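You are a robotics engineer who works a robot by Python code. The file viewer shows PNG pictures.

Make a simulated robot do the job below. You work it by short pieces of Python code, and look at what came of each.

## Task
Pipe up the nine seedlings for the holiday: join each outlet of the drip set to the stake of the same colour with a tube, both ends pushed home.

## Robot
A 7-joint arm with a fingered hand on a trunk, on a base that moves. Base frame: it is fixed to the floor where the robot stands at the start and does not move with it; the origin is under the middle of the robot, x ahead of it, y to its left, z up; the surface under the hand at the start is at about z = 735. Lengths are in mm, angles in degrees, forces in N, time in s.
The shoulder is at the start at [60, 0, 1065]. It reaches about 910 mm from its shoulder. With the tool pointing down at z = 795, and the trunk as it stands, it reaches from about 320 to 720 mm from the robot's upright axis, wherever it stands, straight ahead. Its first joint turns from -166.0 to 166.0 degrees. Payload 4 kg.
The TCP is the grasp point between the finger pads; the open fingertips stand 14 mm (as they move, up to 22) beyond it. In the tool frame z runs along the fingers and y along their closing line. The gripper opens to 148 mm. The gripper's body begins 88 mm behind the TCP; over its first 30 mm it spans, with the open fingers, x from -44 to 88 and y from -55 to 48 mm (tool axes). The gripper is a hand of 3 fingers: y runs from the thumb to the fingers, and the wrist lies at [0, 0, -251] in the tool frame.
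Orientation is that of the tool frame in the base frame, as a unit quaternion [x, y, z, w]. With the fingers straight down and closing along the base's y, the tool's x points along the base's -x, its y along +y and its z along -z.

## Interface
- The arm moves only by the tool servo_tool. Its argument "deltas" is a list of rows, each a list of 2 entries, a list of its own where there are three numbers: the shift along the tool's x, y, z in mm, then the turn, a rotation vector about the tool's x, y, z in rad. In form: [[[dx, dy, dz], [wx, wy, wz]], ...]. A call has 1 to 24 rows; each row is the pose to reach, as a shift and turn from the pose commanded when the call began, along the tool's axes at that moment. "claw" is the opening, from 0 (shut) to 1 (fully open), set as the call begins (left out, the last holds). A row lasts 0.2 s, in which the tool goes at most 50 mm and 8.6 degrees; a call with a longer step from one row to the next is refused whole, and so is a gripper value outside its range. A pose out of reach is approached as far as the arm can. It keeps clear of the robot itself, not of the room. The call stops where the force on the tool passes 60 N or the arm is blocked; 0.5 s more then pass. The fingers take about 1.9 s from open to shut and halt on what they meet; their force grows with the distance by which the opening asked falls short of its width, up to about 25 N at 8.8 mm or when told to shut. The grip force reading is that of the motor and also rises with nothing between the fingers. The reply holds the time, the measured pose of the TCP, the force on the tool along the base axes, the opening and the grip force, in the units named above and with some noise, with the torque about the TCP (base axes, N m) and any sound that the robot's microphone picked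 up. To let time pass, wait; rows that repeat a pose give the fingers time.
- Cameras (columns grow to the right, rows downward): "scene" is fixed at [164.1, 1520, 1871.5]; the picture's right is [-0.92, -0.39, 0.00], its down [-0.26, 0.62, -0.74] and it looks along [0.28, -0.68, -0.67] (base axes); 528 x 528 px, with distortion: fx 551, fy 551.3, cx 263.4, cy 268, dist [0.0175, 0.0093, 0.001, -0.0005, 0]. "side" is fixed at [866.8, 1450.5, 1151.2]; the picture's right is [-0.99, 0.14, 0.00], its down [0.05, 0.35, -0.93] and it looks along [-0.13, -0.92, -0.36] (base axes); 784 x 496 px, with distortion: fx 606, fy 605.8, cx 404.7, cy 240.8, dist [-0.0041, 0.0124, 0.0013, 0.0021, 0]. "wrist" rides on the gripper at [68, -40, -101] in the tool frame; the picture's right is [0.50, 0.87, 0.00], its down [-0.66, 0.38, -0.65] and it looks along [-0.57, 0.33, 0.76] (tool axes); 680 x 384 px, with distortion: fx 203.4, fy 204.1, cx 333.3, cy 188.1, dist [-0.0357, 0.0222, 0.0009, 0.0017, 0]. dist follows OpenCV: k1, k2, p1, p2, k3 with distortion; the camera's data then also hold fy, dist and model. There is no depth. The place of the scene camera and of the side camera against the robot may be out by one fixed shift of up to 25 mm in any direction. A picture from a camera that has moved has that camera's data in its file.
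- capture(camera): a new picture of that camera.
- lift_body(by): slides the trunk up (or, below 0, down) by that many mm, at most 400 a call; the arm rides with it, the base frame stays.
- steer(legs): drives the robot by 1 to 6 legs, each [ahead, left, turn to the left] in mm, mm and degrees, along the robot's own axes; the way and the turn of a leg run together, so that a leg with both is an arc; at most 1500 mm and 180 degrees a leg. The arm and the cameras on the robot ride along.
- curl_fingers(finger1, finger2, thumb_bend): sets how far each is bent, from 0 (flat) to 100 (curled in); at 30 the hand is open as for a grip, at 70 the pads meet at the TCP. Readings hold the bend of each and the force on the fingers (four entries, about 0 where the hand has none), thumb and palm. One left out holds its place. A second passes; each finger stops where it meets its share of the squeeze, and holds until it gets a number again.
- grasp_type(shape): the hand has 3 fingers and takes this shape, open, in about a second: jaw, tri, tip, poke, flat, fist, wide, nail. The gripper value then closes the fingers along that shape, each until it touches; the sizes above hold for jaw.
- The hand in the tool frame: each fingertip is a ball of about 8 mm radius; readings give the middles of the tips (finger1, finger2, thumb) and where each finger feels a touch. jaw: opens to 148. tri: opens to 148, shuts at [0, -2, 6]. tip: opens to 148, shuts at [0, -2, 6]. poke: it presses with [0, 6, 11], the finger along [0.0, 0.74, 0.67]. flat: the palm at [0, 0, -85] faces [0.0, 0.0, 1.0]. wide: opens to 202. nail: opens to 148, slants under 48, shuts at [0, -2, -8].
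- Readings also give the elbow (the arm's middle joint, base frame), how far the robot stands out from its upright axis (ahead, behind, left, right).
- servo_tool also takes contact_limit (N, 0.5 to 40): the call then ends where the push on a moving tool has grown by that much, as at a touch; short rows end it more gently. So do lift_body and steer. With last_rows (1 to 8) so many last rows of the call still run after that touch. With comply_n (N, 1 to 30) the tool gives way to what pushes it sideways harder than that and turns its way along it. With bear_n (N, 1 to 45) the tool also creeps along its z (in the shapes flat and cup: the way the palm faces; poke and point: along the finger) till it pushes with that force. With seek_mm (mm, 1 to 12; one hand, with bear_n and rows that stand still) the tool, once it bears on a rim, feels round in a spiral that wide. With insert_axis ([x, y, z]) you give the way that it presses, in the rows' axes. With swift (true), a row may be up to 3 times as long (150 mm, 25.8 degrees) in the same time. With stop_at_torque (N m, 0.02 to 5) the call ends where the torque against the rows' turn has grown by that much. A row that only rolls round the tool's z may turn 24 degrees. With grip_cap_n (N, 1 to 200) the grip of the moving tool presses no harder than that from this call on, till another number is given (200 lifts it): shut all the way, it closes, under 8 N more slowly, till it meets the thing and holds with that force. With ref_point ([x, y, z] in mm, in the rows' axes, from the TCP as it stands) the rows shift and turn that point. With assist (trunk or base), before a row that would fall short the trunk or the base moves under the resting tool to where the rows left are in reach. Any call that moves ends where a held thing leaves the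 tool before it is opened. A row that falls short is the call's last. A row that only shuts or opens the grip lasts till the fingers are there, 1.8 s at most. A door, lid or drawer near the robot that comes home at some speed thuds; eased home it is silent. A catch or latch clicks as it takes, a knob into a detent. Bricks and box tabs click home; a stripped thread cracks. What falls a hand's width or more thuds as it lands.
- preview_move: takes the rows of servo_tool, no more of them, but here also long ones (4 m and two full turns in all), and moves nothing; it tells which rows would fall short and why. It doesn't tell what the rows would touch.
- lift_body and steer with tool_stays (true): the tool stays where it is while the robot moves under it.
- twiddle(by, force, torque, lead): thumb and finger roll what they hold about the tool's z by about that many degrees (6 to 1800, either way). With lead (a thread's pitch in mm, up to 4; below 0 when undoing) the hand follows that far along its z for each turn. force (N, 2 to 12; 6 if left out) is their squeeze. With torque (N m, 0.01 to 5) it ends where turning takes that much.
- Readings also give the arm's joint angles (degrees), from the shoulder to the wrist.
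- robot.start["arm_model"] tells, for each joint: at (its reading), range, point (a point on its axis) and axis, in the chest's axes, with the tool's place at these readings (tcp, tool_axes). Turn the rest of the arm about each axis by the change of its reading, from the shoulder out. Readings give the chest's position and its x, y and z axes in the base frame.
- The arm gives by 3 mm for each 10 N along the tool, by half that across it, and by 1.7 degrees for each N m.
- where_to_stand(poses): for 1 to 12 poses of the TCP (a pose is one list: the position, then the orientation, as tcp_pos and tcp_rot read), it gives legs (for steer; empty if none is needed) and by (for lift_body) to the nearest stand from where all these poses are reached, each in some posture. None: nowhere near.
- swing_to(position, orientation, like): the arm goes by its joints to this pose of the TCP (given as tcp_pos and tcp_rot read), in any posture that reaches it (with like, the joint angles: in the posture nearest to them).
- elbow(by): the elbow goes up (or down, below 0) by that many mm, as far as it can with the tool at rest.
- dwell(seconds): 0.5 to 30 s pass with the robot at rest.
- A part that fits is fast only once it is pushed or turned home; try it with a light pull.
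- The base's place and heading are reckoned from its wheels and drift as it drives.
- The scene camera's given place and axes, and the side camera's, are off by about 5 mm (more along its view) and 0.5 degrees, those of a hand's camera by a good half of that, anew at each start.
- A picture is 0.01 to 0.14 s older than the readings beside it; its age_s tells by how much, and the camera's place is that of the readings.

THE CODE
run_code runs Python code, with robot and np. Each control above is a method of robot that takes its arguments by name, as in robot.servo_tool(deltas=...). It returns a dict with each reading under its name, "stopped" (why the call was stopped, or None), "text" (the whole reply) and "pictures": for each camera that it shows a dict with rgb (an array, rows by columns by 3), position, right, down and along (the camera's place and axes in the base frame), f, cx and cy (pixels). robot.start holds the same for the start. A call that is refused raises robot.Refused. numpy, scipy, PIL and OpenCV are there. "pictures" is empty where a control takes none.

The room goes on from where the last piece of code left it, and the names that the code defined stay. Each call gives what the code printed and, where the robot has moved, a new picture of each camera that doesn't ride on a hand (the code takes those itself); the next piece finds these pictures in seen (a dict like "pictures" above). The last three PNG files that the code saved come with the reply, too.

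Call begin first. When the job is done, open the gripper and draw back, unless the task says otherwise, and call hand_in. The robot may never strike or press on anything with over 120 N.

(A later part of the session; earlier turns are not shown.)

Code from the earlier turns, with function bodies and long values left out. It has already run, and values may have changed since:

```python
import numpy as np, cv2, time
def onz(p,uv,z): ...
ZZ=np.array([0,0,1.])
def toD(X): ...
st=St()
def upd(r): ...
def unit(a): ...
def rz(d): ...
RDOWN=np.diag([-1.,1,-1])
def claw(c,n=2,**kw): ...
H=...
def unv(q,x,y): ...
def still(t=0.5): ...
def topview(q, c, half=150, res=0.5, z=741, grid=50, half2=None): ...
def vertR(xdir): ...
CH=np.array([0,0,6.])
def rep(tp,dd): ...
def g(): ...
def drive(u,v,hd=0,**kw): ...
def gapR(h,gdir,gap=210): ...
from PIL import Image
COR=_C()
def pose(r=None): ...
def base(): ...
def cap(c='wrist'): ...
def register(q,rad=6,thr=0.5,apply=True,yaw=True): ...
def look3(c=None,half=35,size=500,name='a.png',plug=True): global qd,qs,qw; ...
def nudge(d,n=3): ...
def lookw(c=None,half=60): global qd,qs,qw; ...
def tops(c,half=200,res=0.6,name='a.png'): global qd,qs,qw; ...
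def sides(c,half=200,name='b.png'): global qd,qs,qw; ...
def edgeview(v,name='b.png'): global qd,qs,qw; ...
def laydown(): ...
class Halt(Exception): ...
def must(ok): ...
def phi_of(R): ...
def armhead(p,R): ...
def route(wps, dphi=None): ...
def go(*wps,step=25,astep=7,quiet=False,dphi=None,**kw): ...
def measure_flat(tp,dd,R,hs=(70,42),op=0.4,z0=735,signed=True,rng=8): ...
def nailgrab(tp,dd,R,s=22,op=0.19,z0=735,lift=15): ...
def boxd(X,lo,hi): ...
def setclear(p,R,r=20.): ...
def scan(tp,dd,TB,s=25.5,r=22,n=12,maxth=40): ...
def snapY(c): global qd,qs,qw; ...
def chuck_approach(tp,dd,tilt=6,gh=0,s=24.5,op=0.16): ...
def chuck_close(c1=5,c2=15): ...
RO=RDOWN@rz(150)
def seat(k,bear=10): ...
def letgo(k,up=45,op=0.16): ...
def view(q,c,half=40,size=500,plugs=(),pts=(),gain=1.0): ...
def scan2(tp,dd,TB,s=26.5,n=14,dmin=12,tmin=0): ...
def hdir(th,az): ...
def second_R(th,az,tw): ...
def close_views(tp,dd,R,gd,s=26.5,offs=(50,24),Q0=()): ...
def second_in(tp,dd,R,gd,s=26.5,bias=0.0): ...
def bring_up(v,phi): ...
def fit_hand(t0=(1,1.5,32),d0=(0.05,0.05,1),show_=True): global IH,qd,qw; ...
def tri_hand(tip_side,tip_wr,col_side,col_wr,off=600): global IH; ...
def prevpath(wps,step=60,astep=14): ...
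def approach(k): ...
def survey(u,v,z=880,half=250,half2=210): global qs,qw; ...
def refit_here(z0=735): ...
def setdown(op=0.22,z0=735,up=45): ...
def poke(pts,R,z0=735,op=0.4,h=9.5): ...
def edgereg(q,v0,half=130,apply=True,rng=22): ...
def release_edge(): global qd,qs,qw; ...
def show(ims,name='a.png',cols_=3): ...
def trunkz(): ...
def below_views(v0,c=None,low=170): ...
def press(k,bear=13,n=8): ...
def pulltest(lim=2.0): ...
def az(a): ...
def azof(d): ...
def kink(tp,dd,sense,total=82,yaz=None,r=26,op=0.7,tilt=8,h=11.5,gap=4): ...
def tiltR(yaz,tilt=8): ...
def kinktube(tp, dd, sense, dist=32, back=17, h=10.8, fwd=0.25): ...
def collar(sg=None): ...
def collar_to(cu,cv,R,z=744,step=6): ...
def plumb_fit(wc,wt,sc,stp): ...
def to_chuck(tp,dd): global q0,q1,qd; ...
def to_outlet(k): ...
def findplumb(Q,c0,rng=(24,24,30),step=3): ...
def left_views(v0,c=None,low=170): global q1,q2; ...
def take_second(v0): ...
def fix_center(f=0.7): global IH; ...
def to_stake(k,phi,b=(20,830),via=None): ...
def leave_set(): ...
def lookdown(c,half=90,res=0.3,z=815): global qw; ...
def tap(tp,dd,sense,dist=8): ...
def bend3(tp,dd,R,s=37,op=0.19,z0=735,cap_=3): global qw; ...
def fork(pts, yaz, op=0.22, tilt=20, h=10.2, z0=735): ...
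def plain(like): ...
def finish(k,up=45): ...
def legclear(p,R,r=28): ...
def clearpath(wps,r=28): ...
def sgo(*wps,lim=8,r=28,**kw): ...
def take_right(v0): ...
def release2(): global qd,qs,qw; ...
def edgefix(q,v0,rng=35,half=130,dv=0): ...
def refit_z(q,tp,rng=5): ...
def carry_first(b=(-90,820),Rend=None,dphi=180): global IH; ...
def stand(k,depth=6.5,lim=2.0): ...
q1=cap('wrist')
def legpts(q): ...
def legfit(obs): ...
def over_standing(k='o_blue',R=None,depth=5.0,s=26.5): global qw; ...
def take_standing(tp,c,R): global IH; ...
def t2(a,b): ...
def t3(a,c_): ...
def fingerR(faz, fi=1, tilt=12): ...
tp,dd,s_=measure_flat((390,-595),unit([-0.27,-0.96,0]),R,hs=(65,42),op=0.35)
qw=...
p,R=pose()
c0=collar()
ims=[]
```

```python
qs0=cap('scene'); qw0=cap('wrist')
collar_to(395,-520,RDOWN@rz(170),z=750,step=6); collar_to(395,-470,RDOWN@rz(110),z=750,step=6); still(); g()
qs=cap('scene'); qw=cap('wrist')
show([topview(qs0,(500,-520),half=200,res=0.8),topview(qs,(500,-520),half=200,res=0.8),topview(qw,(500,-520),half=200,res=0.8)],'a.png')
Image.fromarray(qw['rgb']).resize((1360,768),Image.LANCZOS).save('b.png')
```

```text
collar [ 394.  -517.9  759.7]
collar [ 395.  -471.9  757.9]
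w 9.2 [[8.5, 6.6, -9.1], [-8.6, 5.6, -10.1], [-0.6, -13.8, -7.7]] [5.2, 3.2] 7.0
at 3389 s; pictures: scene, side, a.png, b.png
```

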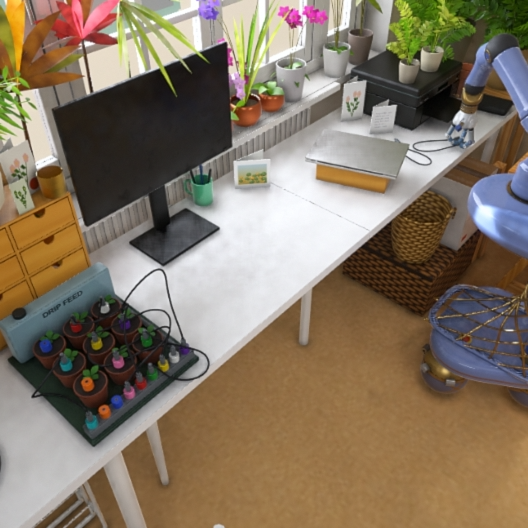

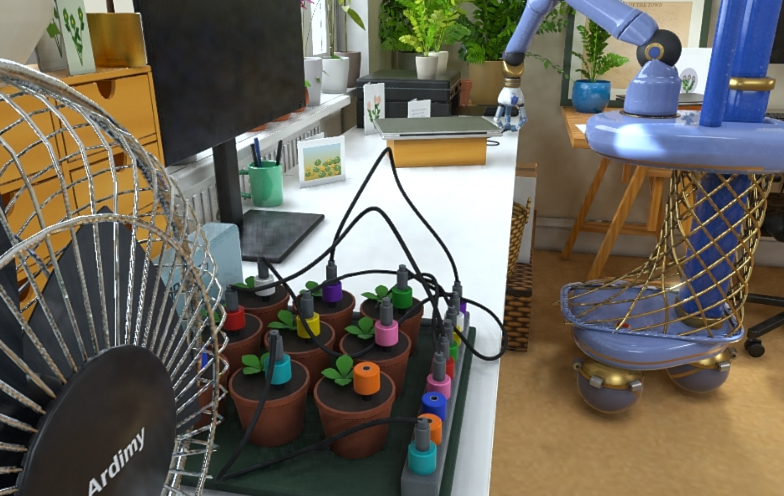

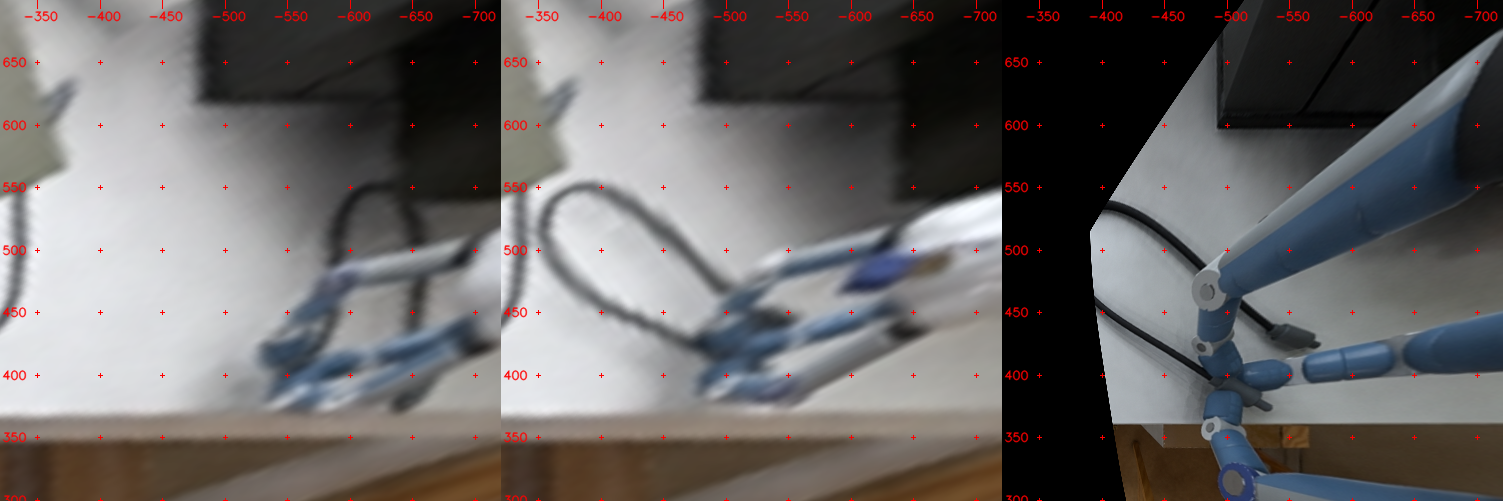

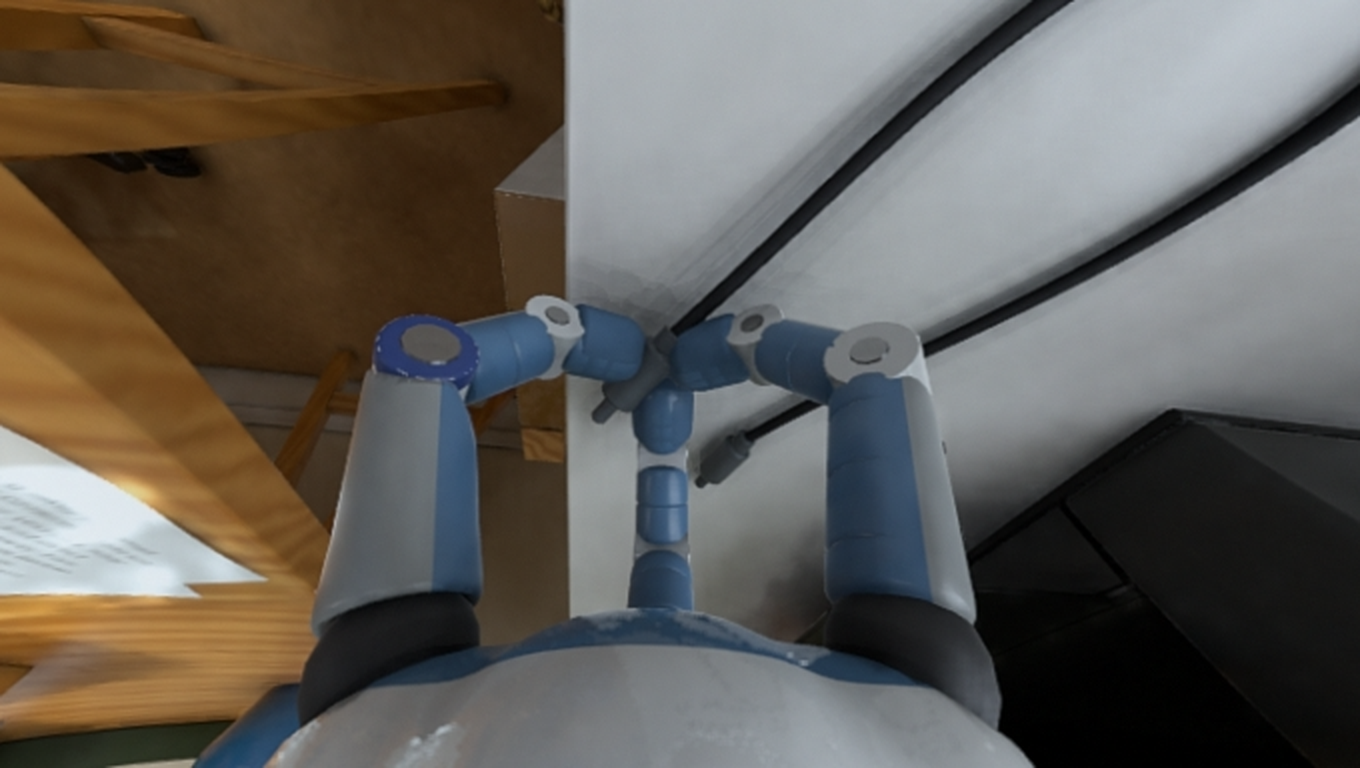

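```python
collar_to(410,-440,RDOWN@rz(160),z=750,step=6); collar_to(440,-395,RDOWN@rz(205),z=750,step=6); still(); g()
qs=cap('scene'); qw=cap('wrist')
show([topview(qs,(500,-470),half=200,res=0.7),topview(qw,(500,-470),half=200,res=0.7)],'a.png')
```

```text
collar [ 410.1 -439.7  759.4]
collar [ 439.2 -394.6  755.3]
w 8.7 [[8.5, 6.6, -9.1], [-6.6, 5.2, -10.6], [-0.9, -13.1, -8.3]] [5.3, 3.5] 7.2
at 3394 s; pictures: scene, side, a.png
```

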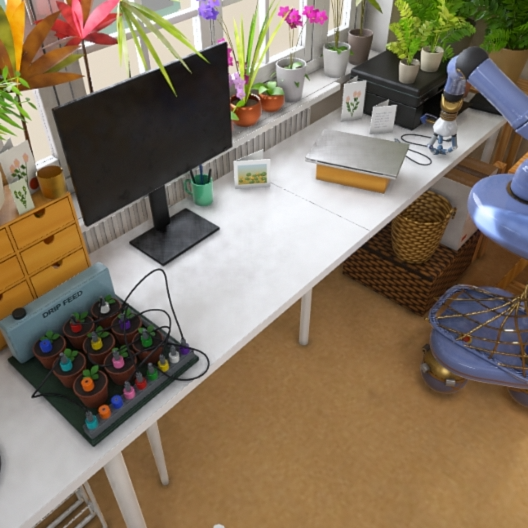

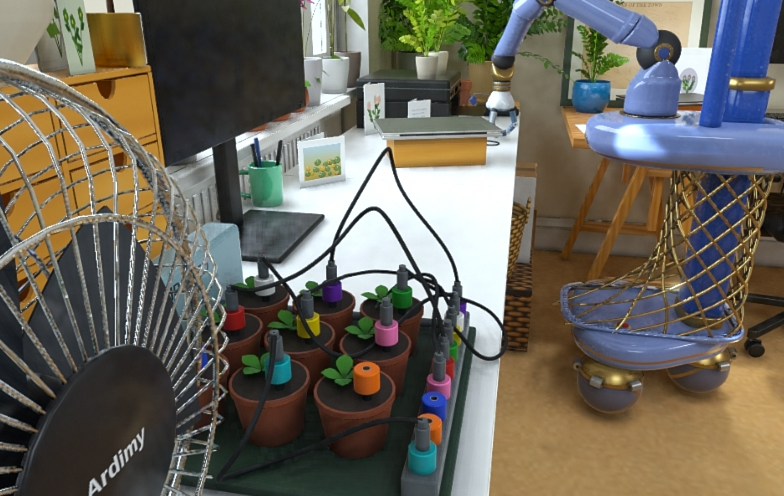

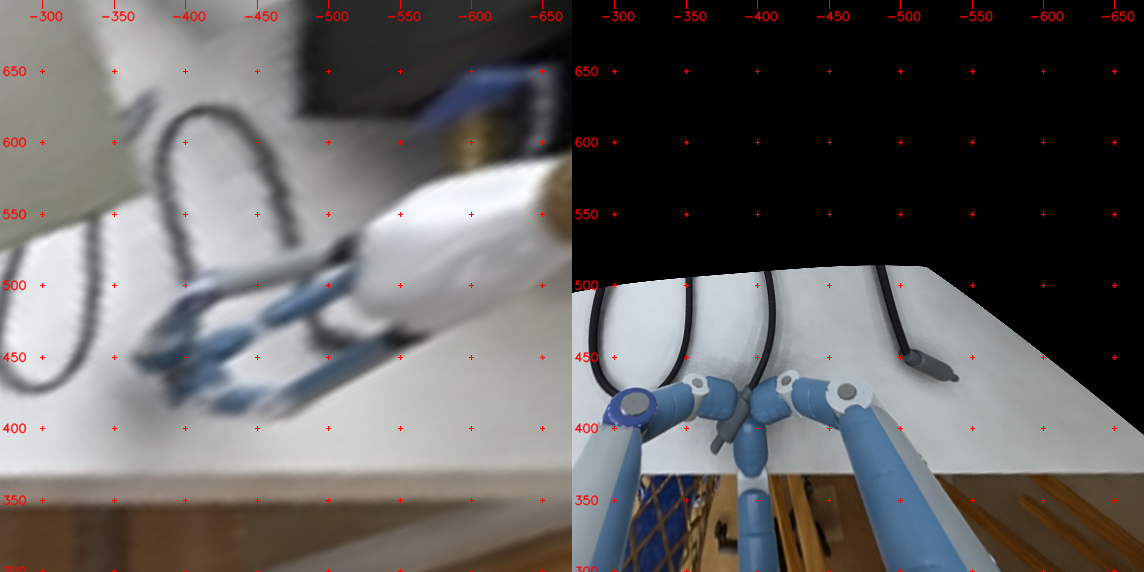

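```python
setdown(op=0.18,up=70); upd(robot.grasp_type(shape='jaw')); claw(0.35,n=1)
dd=az(243); R=vertR(dd); CS=-1; print(phi_of(R))
go(((430,-490,860),RDOWN@rz(250)),((435,-515,850),R),step=15,astep=7,quiet=True); still(); print(st.r['joint angles'],toD(st.r['elbow']))
qw=cap('wrist'); edgereg(qw,-470,half=90,rng=20,apply=False); show([topview(qw,(470,-470),half=150,res=0.45,half2=140)],'b.png')
```

```text
-63.0
[5.9, 65.1, -65.3, 75.7, 58.9, 75.0, 135.7] [ 354.4 -216.4 1168.9]
edge at 360.0 slope -0.03 deg, n=44, inside True, span 180
at 3406 s; pictures: scene, side, b.png
```

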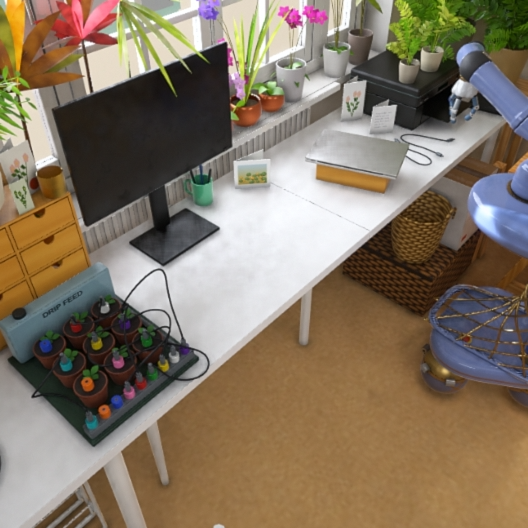

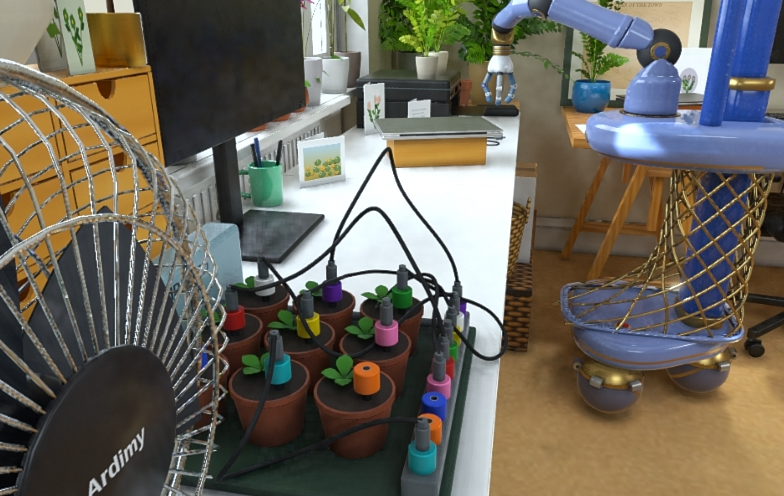

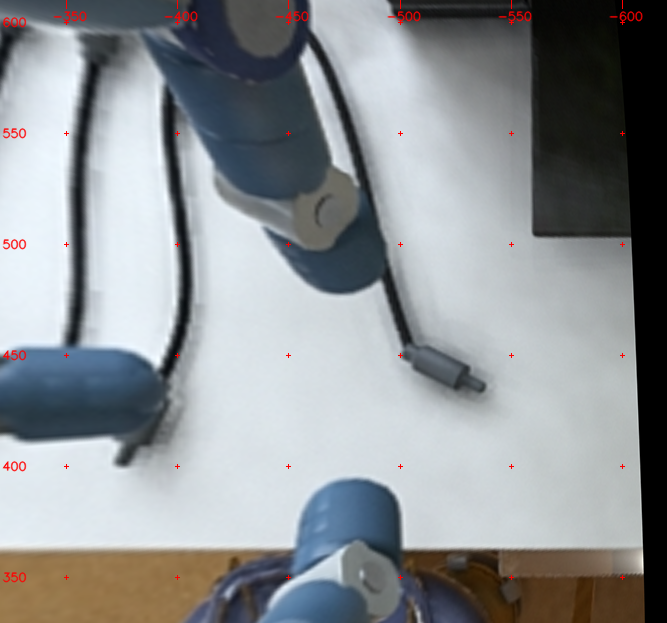

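```python
dd=az(245); R=vertR(dd)
tp,dd,s_=measure_flat((436,-538),dd,R,hs=(75,55),op=0.3); R=vertR(dd); print(st.r['joint angles'],toD(st.r['elbow']))
if s_>2.5:
    ok=nailgrab(tp,dd,R,s=21,op=0.18,lift=10); print(ok); still(); qw=cap('wrist')
    show([view(qw,pose()[0],50,500,gain=1.2),cv2.resize(topview(qw,(450,-480),half=120,res=0.48),(500,500))],'b.png')
```

```text
[ 434.9 -538.5  742. ] [-0.45, -0.893, 0.0] 4.07
[ 434.  -538.9  742. ] [-0.452, -0.892, 0.0] 4.08
[7.6, 70.0, -61.4, 73.7, 60.7, 70.5, 134.3] [ 364.9 -224.4 1138.6]
touch z -1.1 [None, [-17.1, 8.7, -1.2], None]
w 15.7 [[11.1, 6.3, -9.1], [-12.1, 7.1, -8.8], [0.2, -15.8, -9.1]] [4.1, 3.1, 0.0, 0.1, 6.2, 0.1] [[8.3, 1.5, -8.2], [-11.2, 1.3, -7.5], [-1.1, -11.3, -8.6]]
True
at 3423 s; pictures: scene, side, a.png, b.png
```

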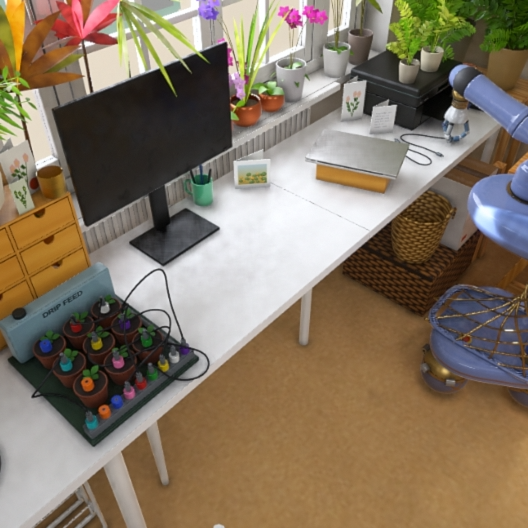

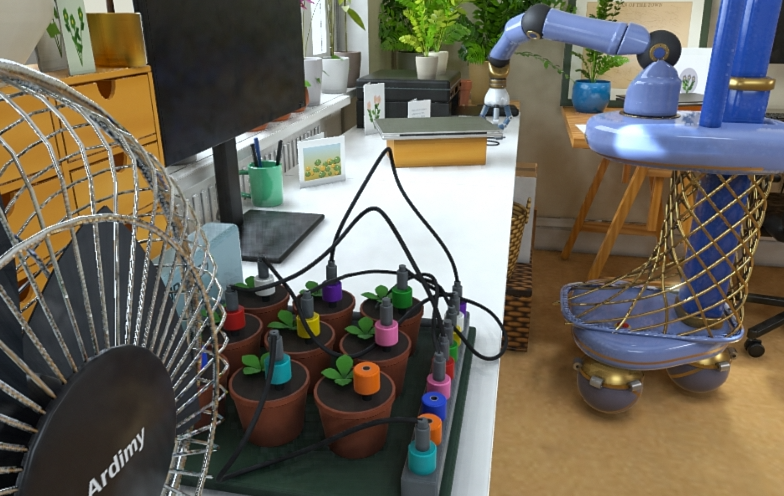

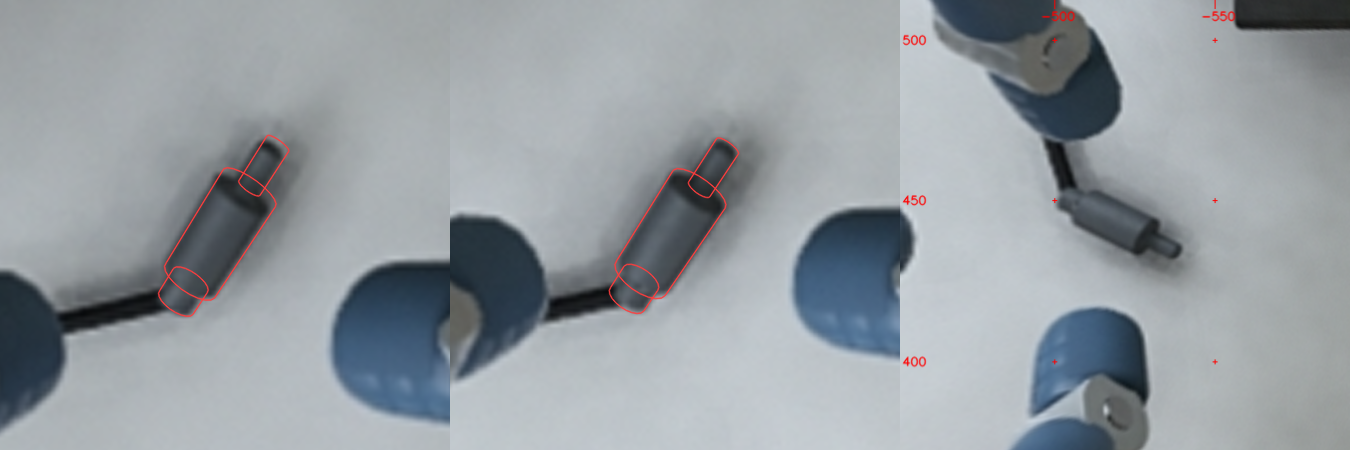

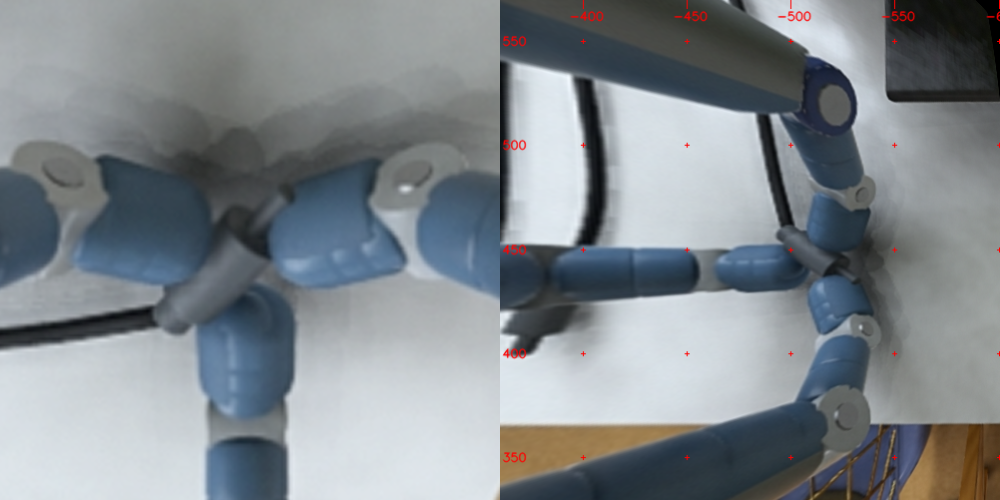

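```python
R=RDOWN@rz(272); collar_to(400,-515,RDOWN@rz(285)); collar_to(355,-518,R); collar_to(316,-505,R); still(); g()
qs=cap('scene'); qw=cap('wrist'); edgereg(qw,-480,half=80,rng=20,apply=False)
show([topview(qs,(440,-470),half=170,res=0.6),topview(qw,(440,-470),half=170,res=0.6)],'a.png')
```

```text
collar [ 399.5 -515.7  752. ]
collar [ 354.5 -517.1  753.2]
collar [ 316.2 -504.7  751.9]
w 14.7 [[11.1, 6.3, -9.1], [-12.7, 6.5, -8.9], [-0.1, -16.3, -9.5]] [4.4, 3.2] 7.0
edge at 359.3 slope 0.05 deg, n=30, inside False, span 146
at 3429 s; pictures: scene, side, a.png
```

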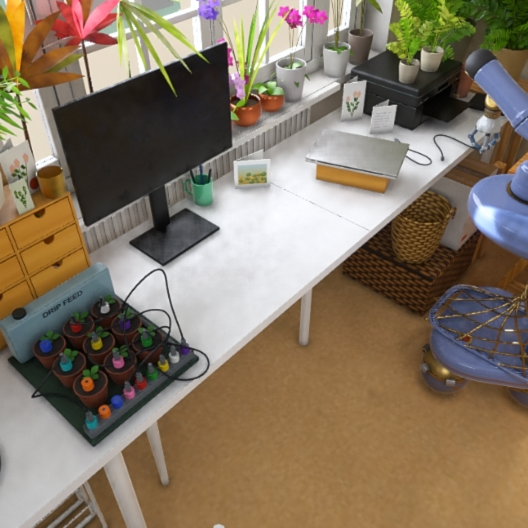

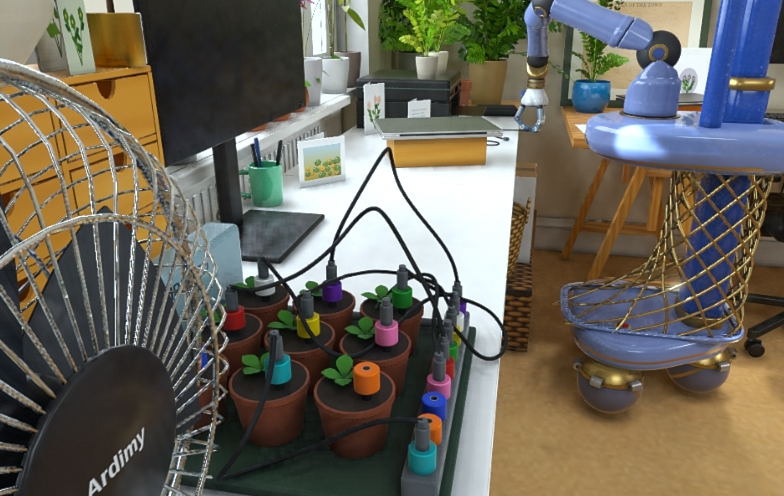

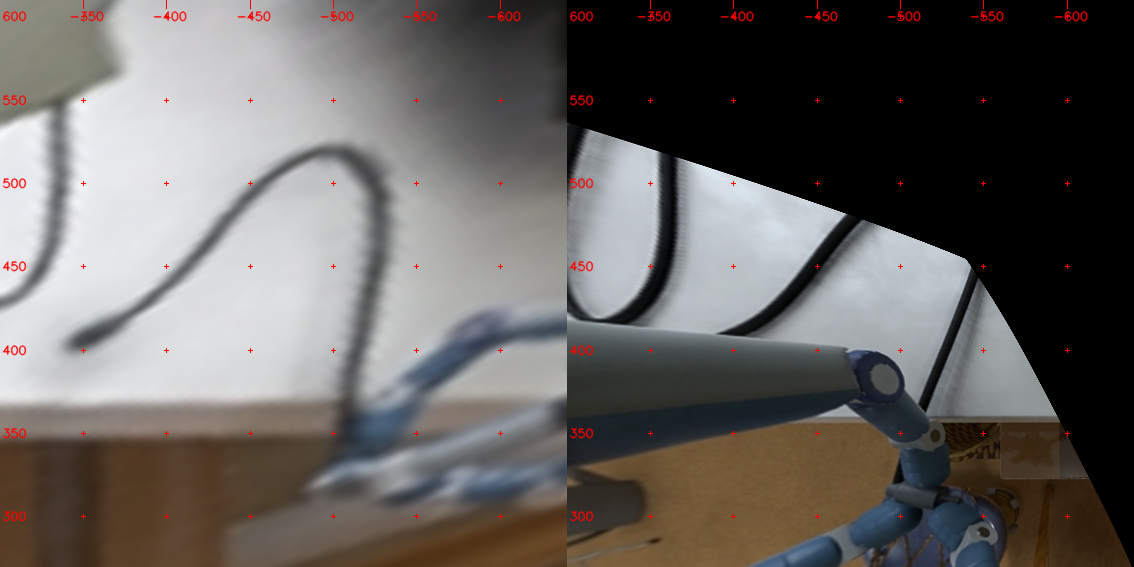

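```python
collar_to(320,-506,R,z=739,step=3); still(); g(); release2(); q0=qw
```

```text
collar [ 320.3 -506.   746.7]
w 14.7 [[11.1, 6.3, -9.1], [-12.7, 6.5, -8.9], [-0.1, -16.3, -9.5]] [4.3, 3.4] 6.9
at 3433 s; pictures: scene, side, b.png
```

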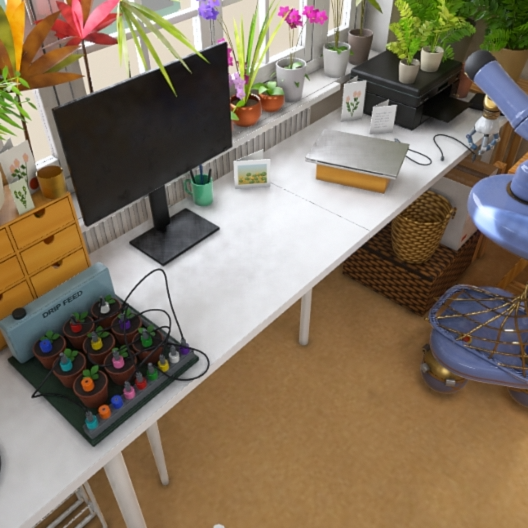

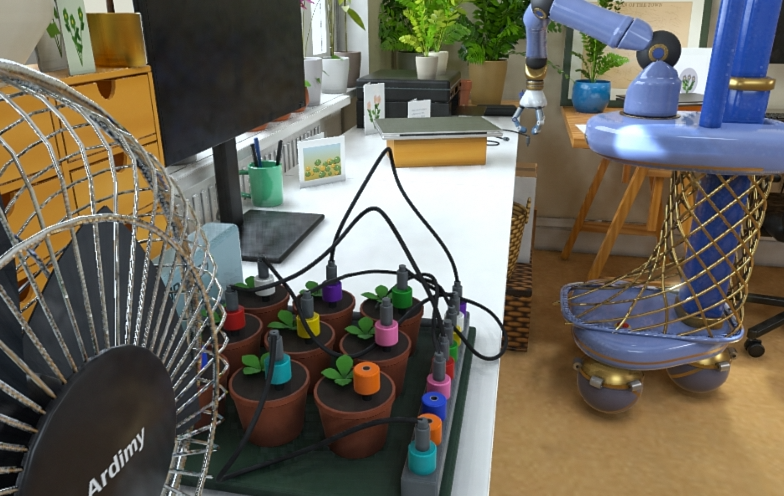

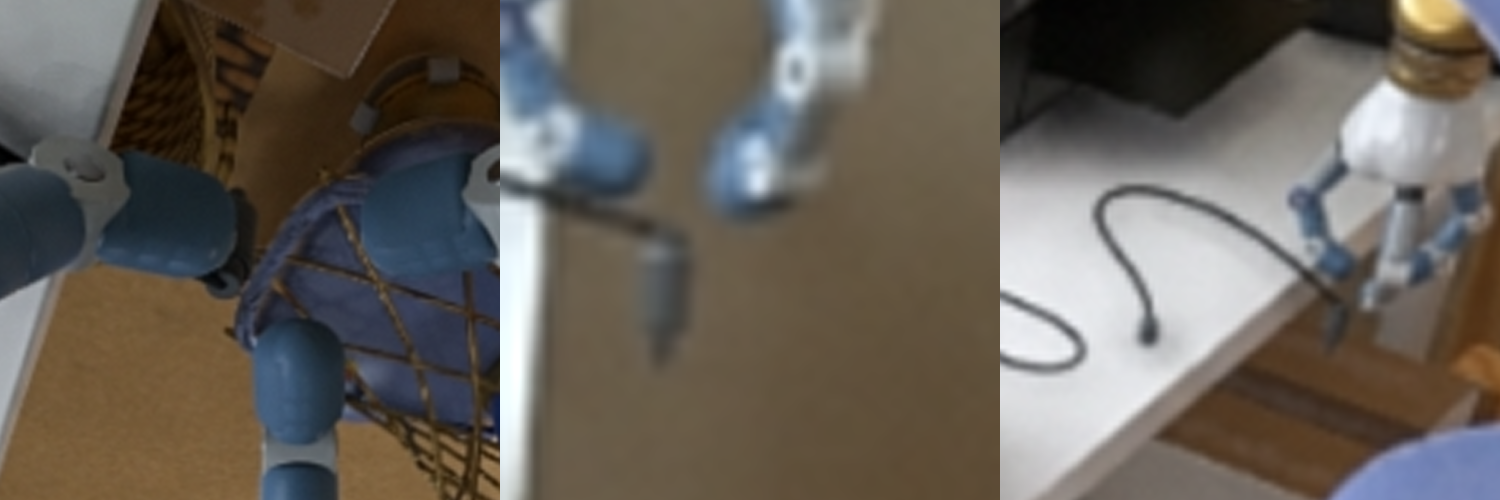

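```python
Xc=onz(qw,unv(qw,224,284),731); print(Xc); tp=Xc-ZZ*38.8; dd=-ZZ*1.0
tp,dd=to_chuck(tp,dd); print(st.r['joint angles'],toD(st.r['elbow']))
tp=refit_z(q1,tp); print(tp)
c=tp+ZZ*26; h=np.array([-np.sin(np.radians(9)),0,np.cos(np.radians(9))]); R,gd=gapR(h,az(-8),210)
go((c-R@CH+ZZ*40,R),step=12,quiet=True); still(0.7); q2=cap('wrist'); t2_=refit_z(q2,tp); print(t2_,st.r['joint angles'])
show([view(q1,tp+ZZ*19,40,500,plugs=[(tp,-ZZ)],gain=1.8),view(q2,t2_+ZZ*19,40,500,plugs=[(t2_,-ZZ)],gain=1.8)],'b.png')
```

```text
[ 324.2 -502.4  731. ]
t 3440.7 p [ 317.  -504.6  796. ] F [-0.9 -0.3  0.4] w 44.4 0.0 J [2, 63, -67, 104, 66, 64, 146] []
[ 325.6 -500.2  692.2] [ 0.  0. -1.] 1.0534360623903112
[1.7, 62.9, -67.3, 103.7, 66.3, 63.7, 145.7] [ 353.  -193.3 1177. ]
refit [ 1.5 -0.5  0. ]
[ 325.1 -500.2  692.2]
refit [1.4 1.  0. ]
[ 326.1 -500.2  692.2] [5.3, 63.0, -62.1, 108.5, 79.5, 59.7, 142.8]
at 3443 s; pictures: scene, side, a.png, b.png
```

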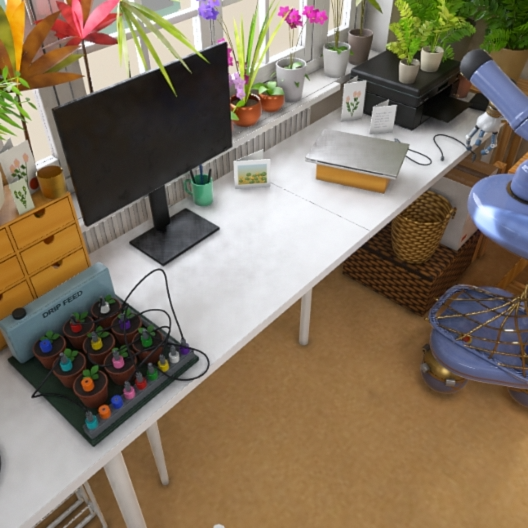

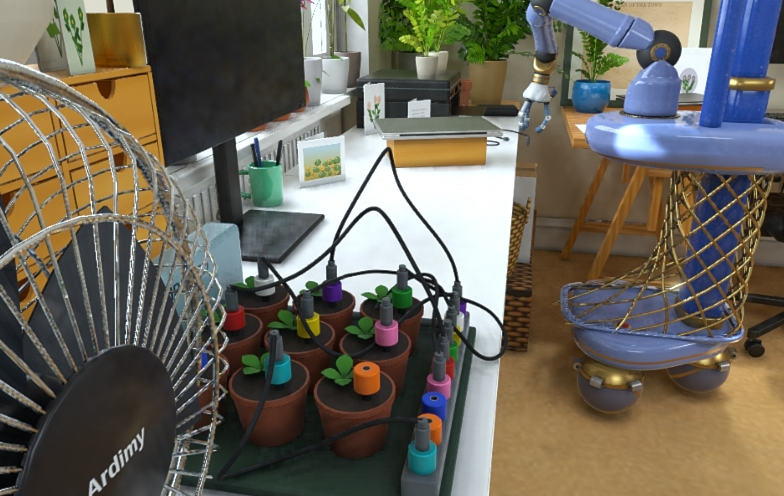

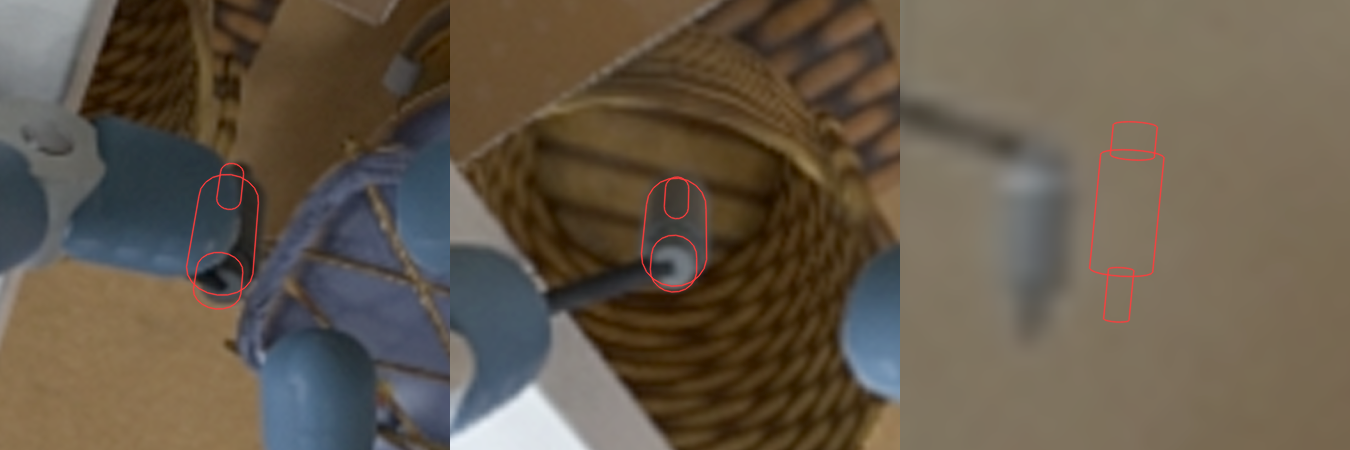

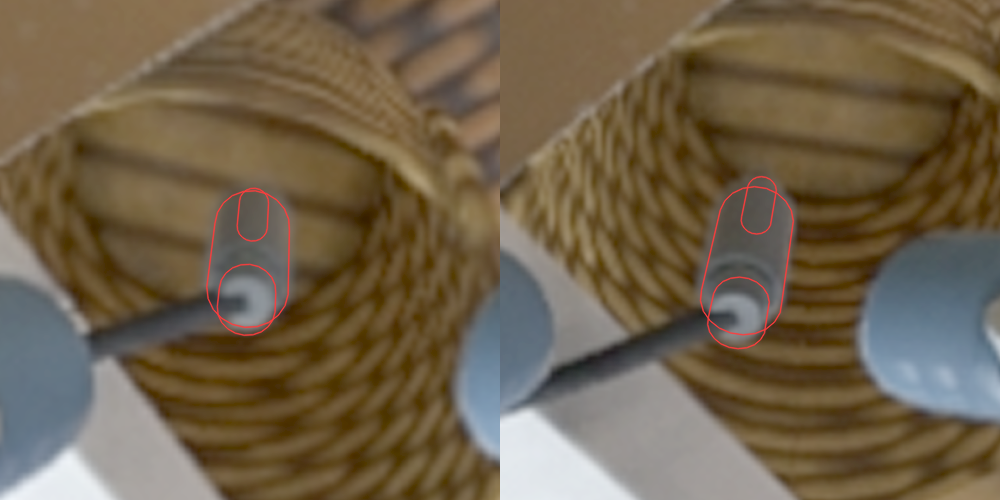

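```python
tp=np.array([325.6,-500.6,692.4]); dd=-ZZ*1.0
R=chuck_approach(tp,dd,tilt=9,gh=-8,s=26.5,op=0.145); still(0.6); qw=cap('wrist'); qd=cap('side'); rep(tp,dd)
show([view(qw,tp+ZZ*19,40,500,plugs=[(tp,dd)],gain=1.8),view(qd,tp+ZZ*19+np.array([18,0,0]),55,500)],'a.png')
```

```text
err [-0.1 -0.3  0. ]
tip in tool [ 4.1  1.4 32.1] dir [0.15, 0.06, 0.99] theta 9 axis at z=6: [ 0.2 -0.2  6. ] s=26.5
at 3452 s; pictures: scene, side, a.png
```

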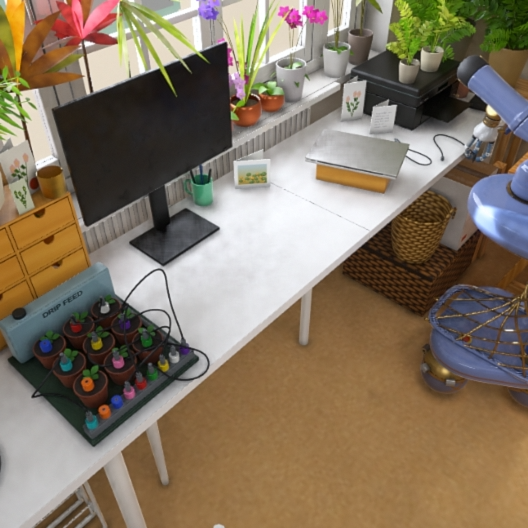

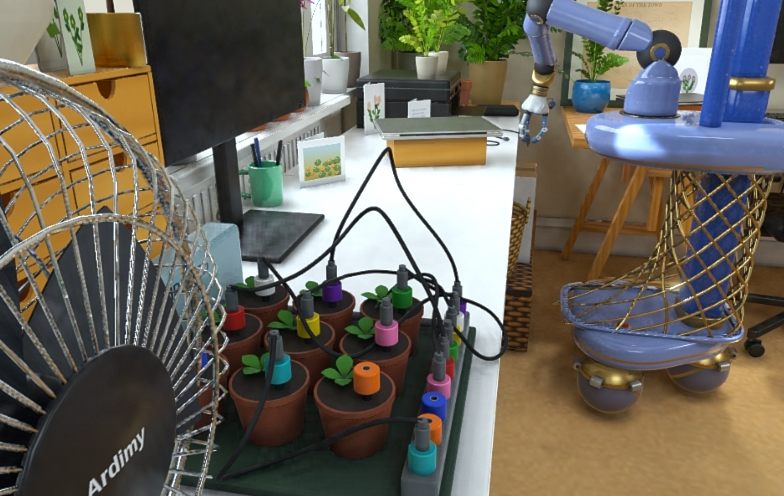

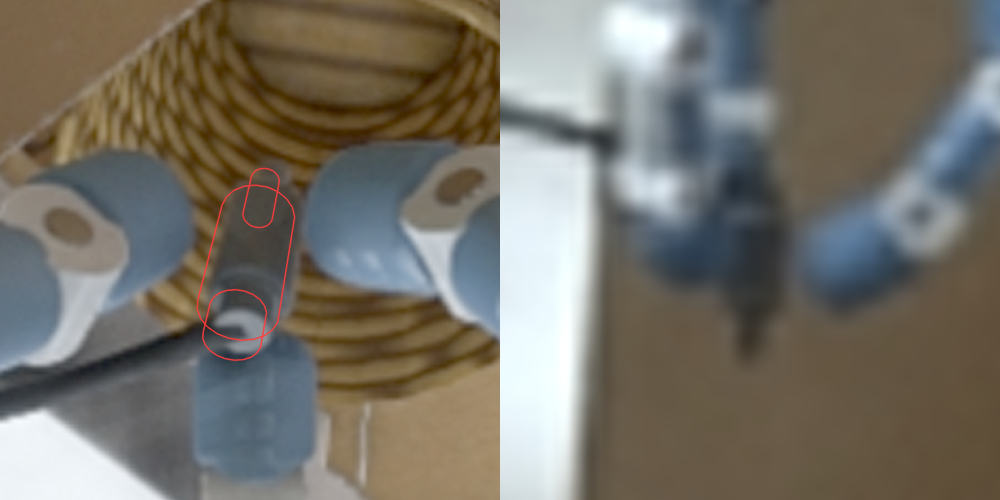

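```python
chuck_close()
p,R=pose(); go((p+ZZ*40,R),step=8,quiet=True); g()
if st.r['gripper_width']>5:
    Rm_=RDOWN@rz(310)
    go(((345,-500,950),Rm_),((335,-480,1160),RDOWN@rz(290)),step=16,quiet=True); still(1.0); g(); print(st.r['joint angles'],toD(st.r['elbow']))
```

```text
w 8.4 [[11.1, 6.3, 4.8], [-11.8, 6.8, 6.9], [0.1, -10.6, 5.7]] [4.3, 4.5] 4.4
w 9.3 [[11.1, 6.3, 4.8], [-9.5, 6.1, 4.8], [-0.2, -10.0, 5.4]] [13.5, 13.1] 13.3
[[6.0, 4.4, 5.4], [-4.6, 4.2, 5.3], [0.2, -5.4, 5.4]]
w 9.3 [[11.1, 6.3, 4.8], [-9.5, 6.1, 4.8], [-0.2, -10.0, 5.4]] [13.5, 13.1] 13.3
w 9.4 [[9.9, 5.9, 4.9], [-9.5, 6.1, 4.8], [-0.2, -10.0, 5.4]] [13.4, 14.0] 12.9
[1.0, 37.1, -81.3, 65.9, 38.1, 104.2, 131.2] [ 254.1 -198.8 1308. ]
at 3464 s; pictures: scene, side
```

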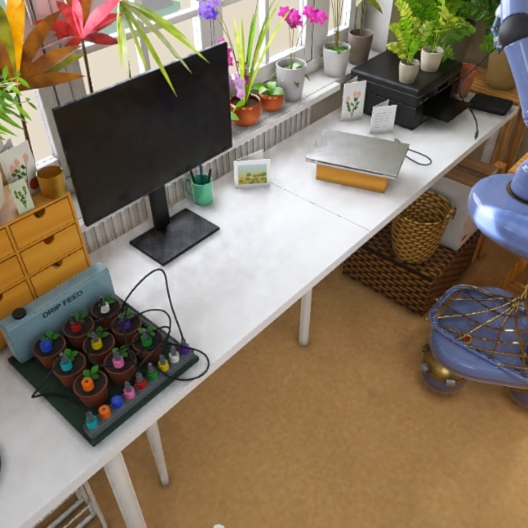

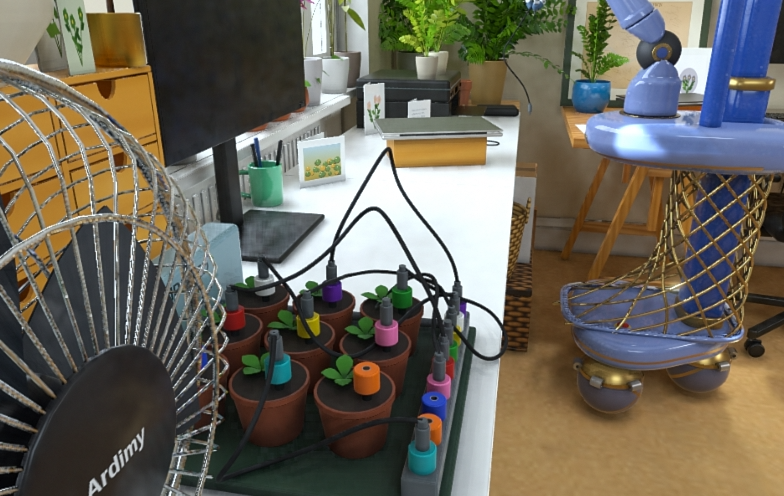

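```python
go(((320,-300,1165),RO),dphi=-140,step=15,astep=7,quiet=True); g()
go(((315,-130,1160),RO),step=15,quiet=True); print(st.r['joint angles'])
drive(-85,400); qw=cap('wrist'); drive(-85,845)
go(((290,920,1100),RO),((290,920,930),RO),step=16); g(); print(toD(st.r['elbow']),trunkz())
fit_hand((1,1,32),(0,0,1))
```

```text
w 9.4 [[9.9, 5.9, 4.9], [-9.5, 6.1, 4.8], [-0.2, -10.0, 5.4]] [13.5, 14.1] 12.7
[-50.9, -9.6, -38.6, 97.3, -5.9, 89.9, 72.8]
base [-83.9 397.2   0.8] t 3477.8 p [ 291.6  430.9 1159.8] F [-1.   0.4 -0.6] w 9.4 15.1 J [-51, -10, -39, 98, -6, 90, 73] ['touch: [[7.1, 4.0, 4.7], [-5.9, 3.9, 4.8], [0.7, -4.8, 5.1]]']
base [-86.9 842.4   0.7] t 3482.0 p [ 289.7  877.1 1160.8] F [-1.  -0.4 -0.4] w 9.4 15.1 J [-51, -10, -39, 98, -6, 90, 73] ['touch: [[5.9, 3.5, 5.1], [-6.3, 3.8, 5.1], [-0.1, -4.6, 4.7]]']
t 3485.9 p [289.9 921.4 930.4] F [ 0.3 -0.8 -0.6] w 9.5 15.1 J [-47, 5, -35, 128, 4, 48, 70] ['touch: [[5.6, 4.3, 3.9], [-6.5, 4.1, 5.5], [-0.1, -5.3, 4.8]]']
w 9.5 [[9.9, 5.9, 4.9], [-9.5, 6.1, 4.8], [-0.2, -10.0, 5.4]] [13.5, 14.0] 12.3
[  25.9  867.6 1372.8] 1037.6
at 3488 s; pictures: scene, side, a.png
```

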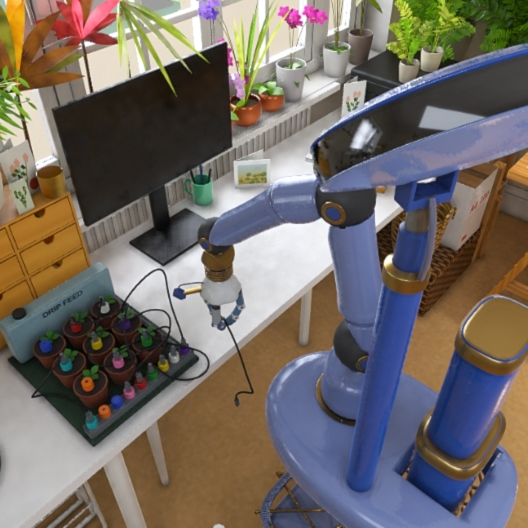

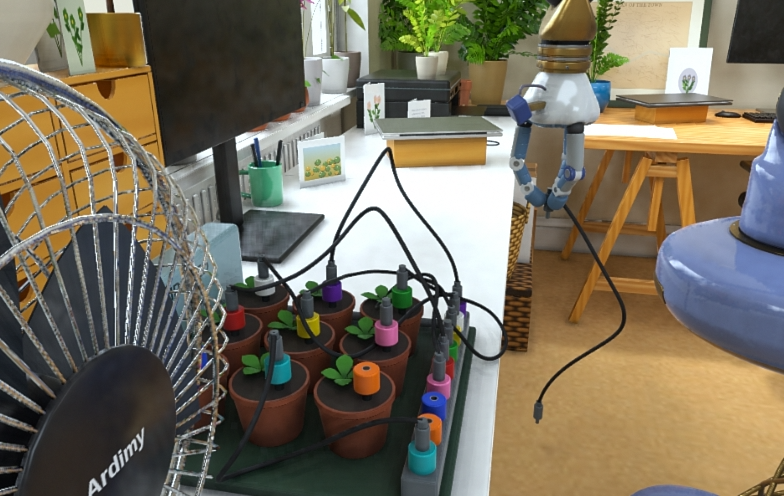

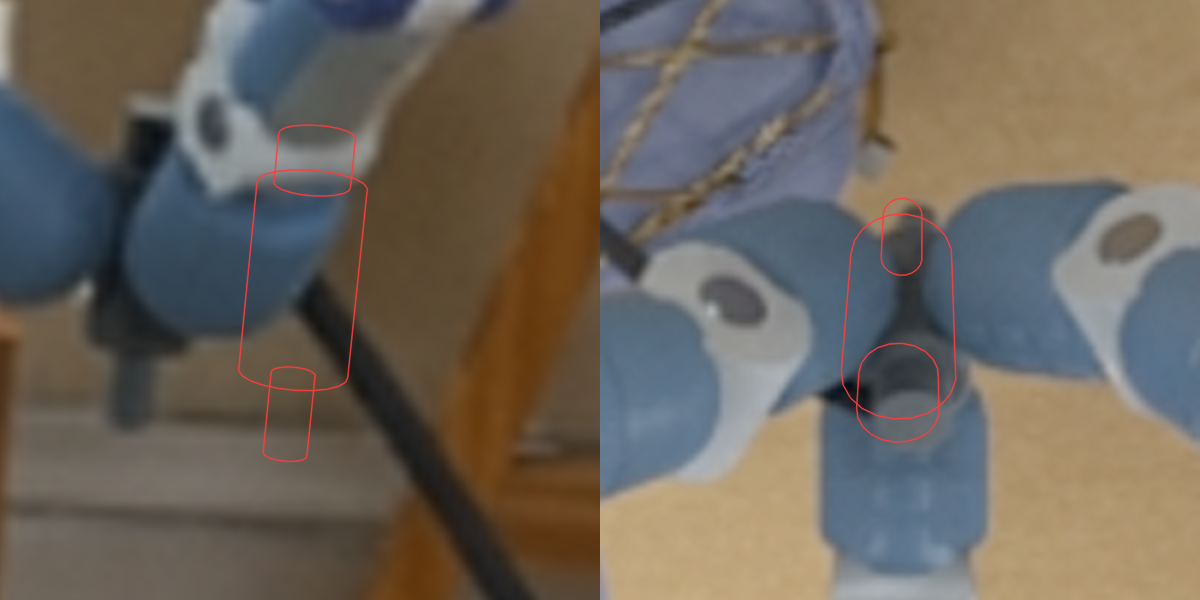

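```python
COR.t=COR.t+np.array([18.,0,0]); IH=(np.array([1.0,2.6,31.5]),unit([0.0,0.0,1])); k='o_blue'
go(((300,1130,915),RO),((375,1150,900),RO),step=12,quiet=True); still(); q=register(cap('wrist'),rad=20); q=register(cap('wrist'),rad=6); look3(H[k]+ZZ*40,half=70); print(toD(st.r['elbow']),base())
```

```text
reg [('o_blue', [-1.5, -5.0]), ('o_orange', [-1.5, -5.8])]
shift [-1.5 -5.4] yaw 0.00 n 2
reg [('o_blue', [0.0, 0.5]), ('o_orange', [0.0, -0.2])]
shift [0.  0.1] yaw 0.00 n 2
[  86.9 1009.8 1302. ] (-70.3883212983317, 836.7509313201152, 0.7180997553047099)
at 3497 s; pictures: scene, side, a.png
```

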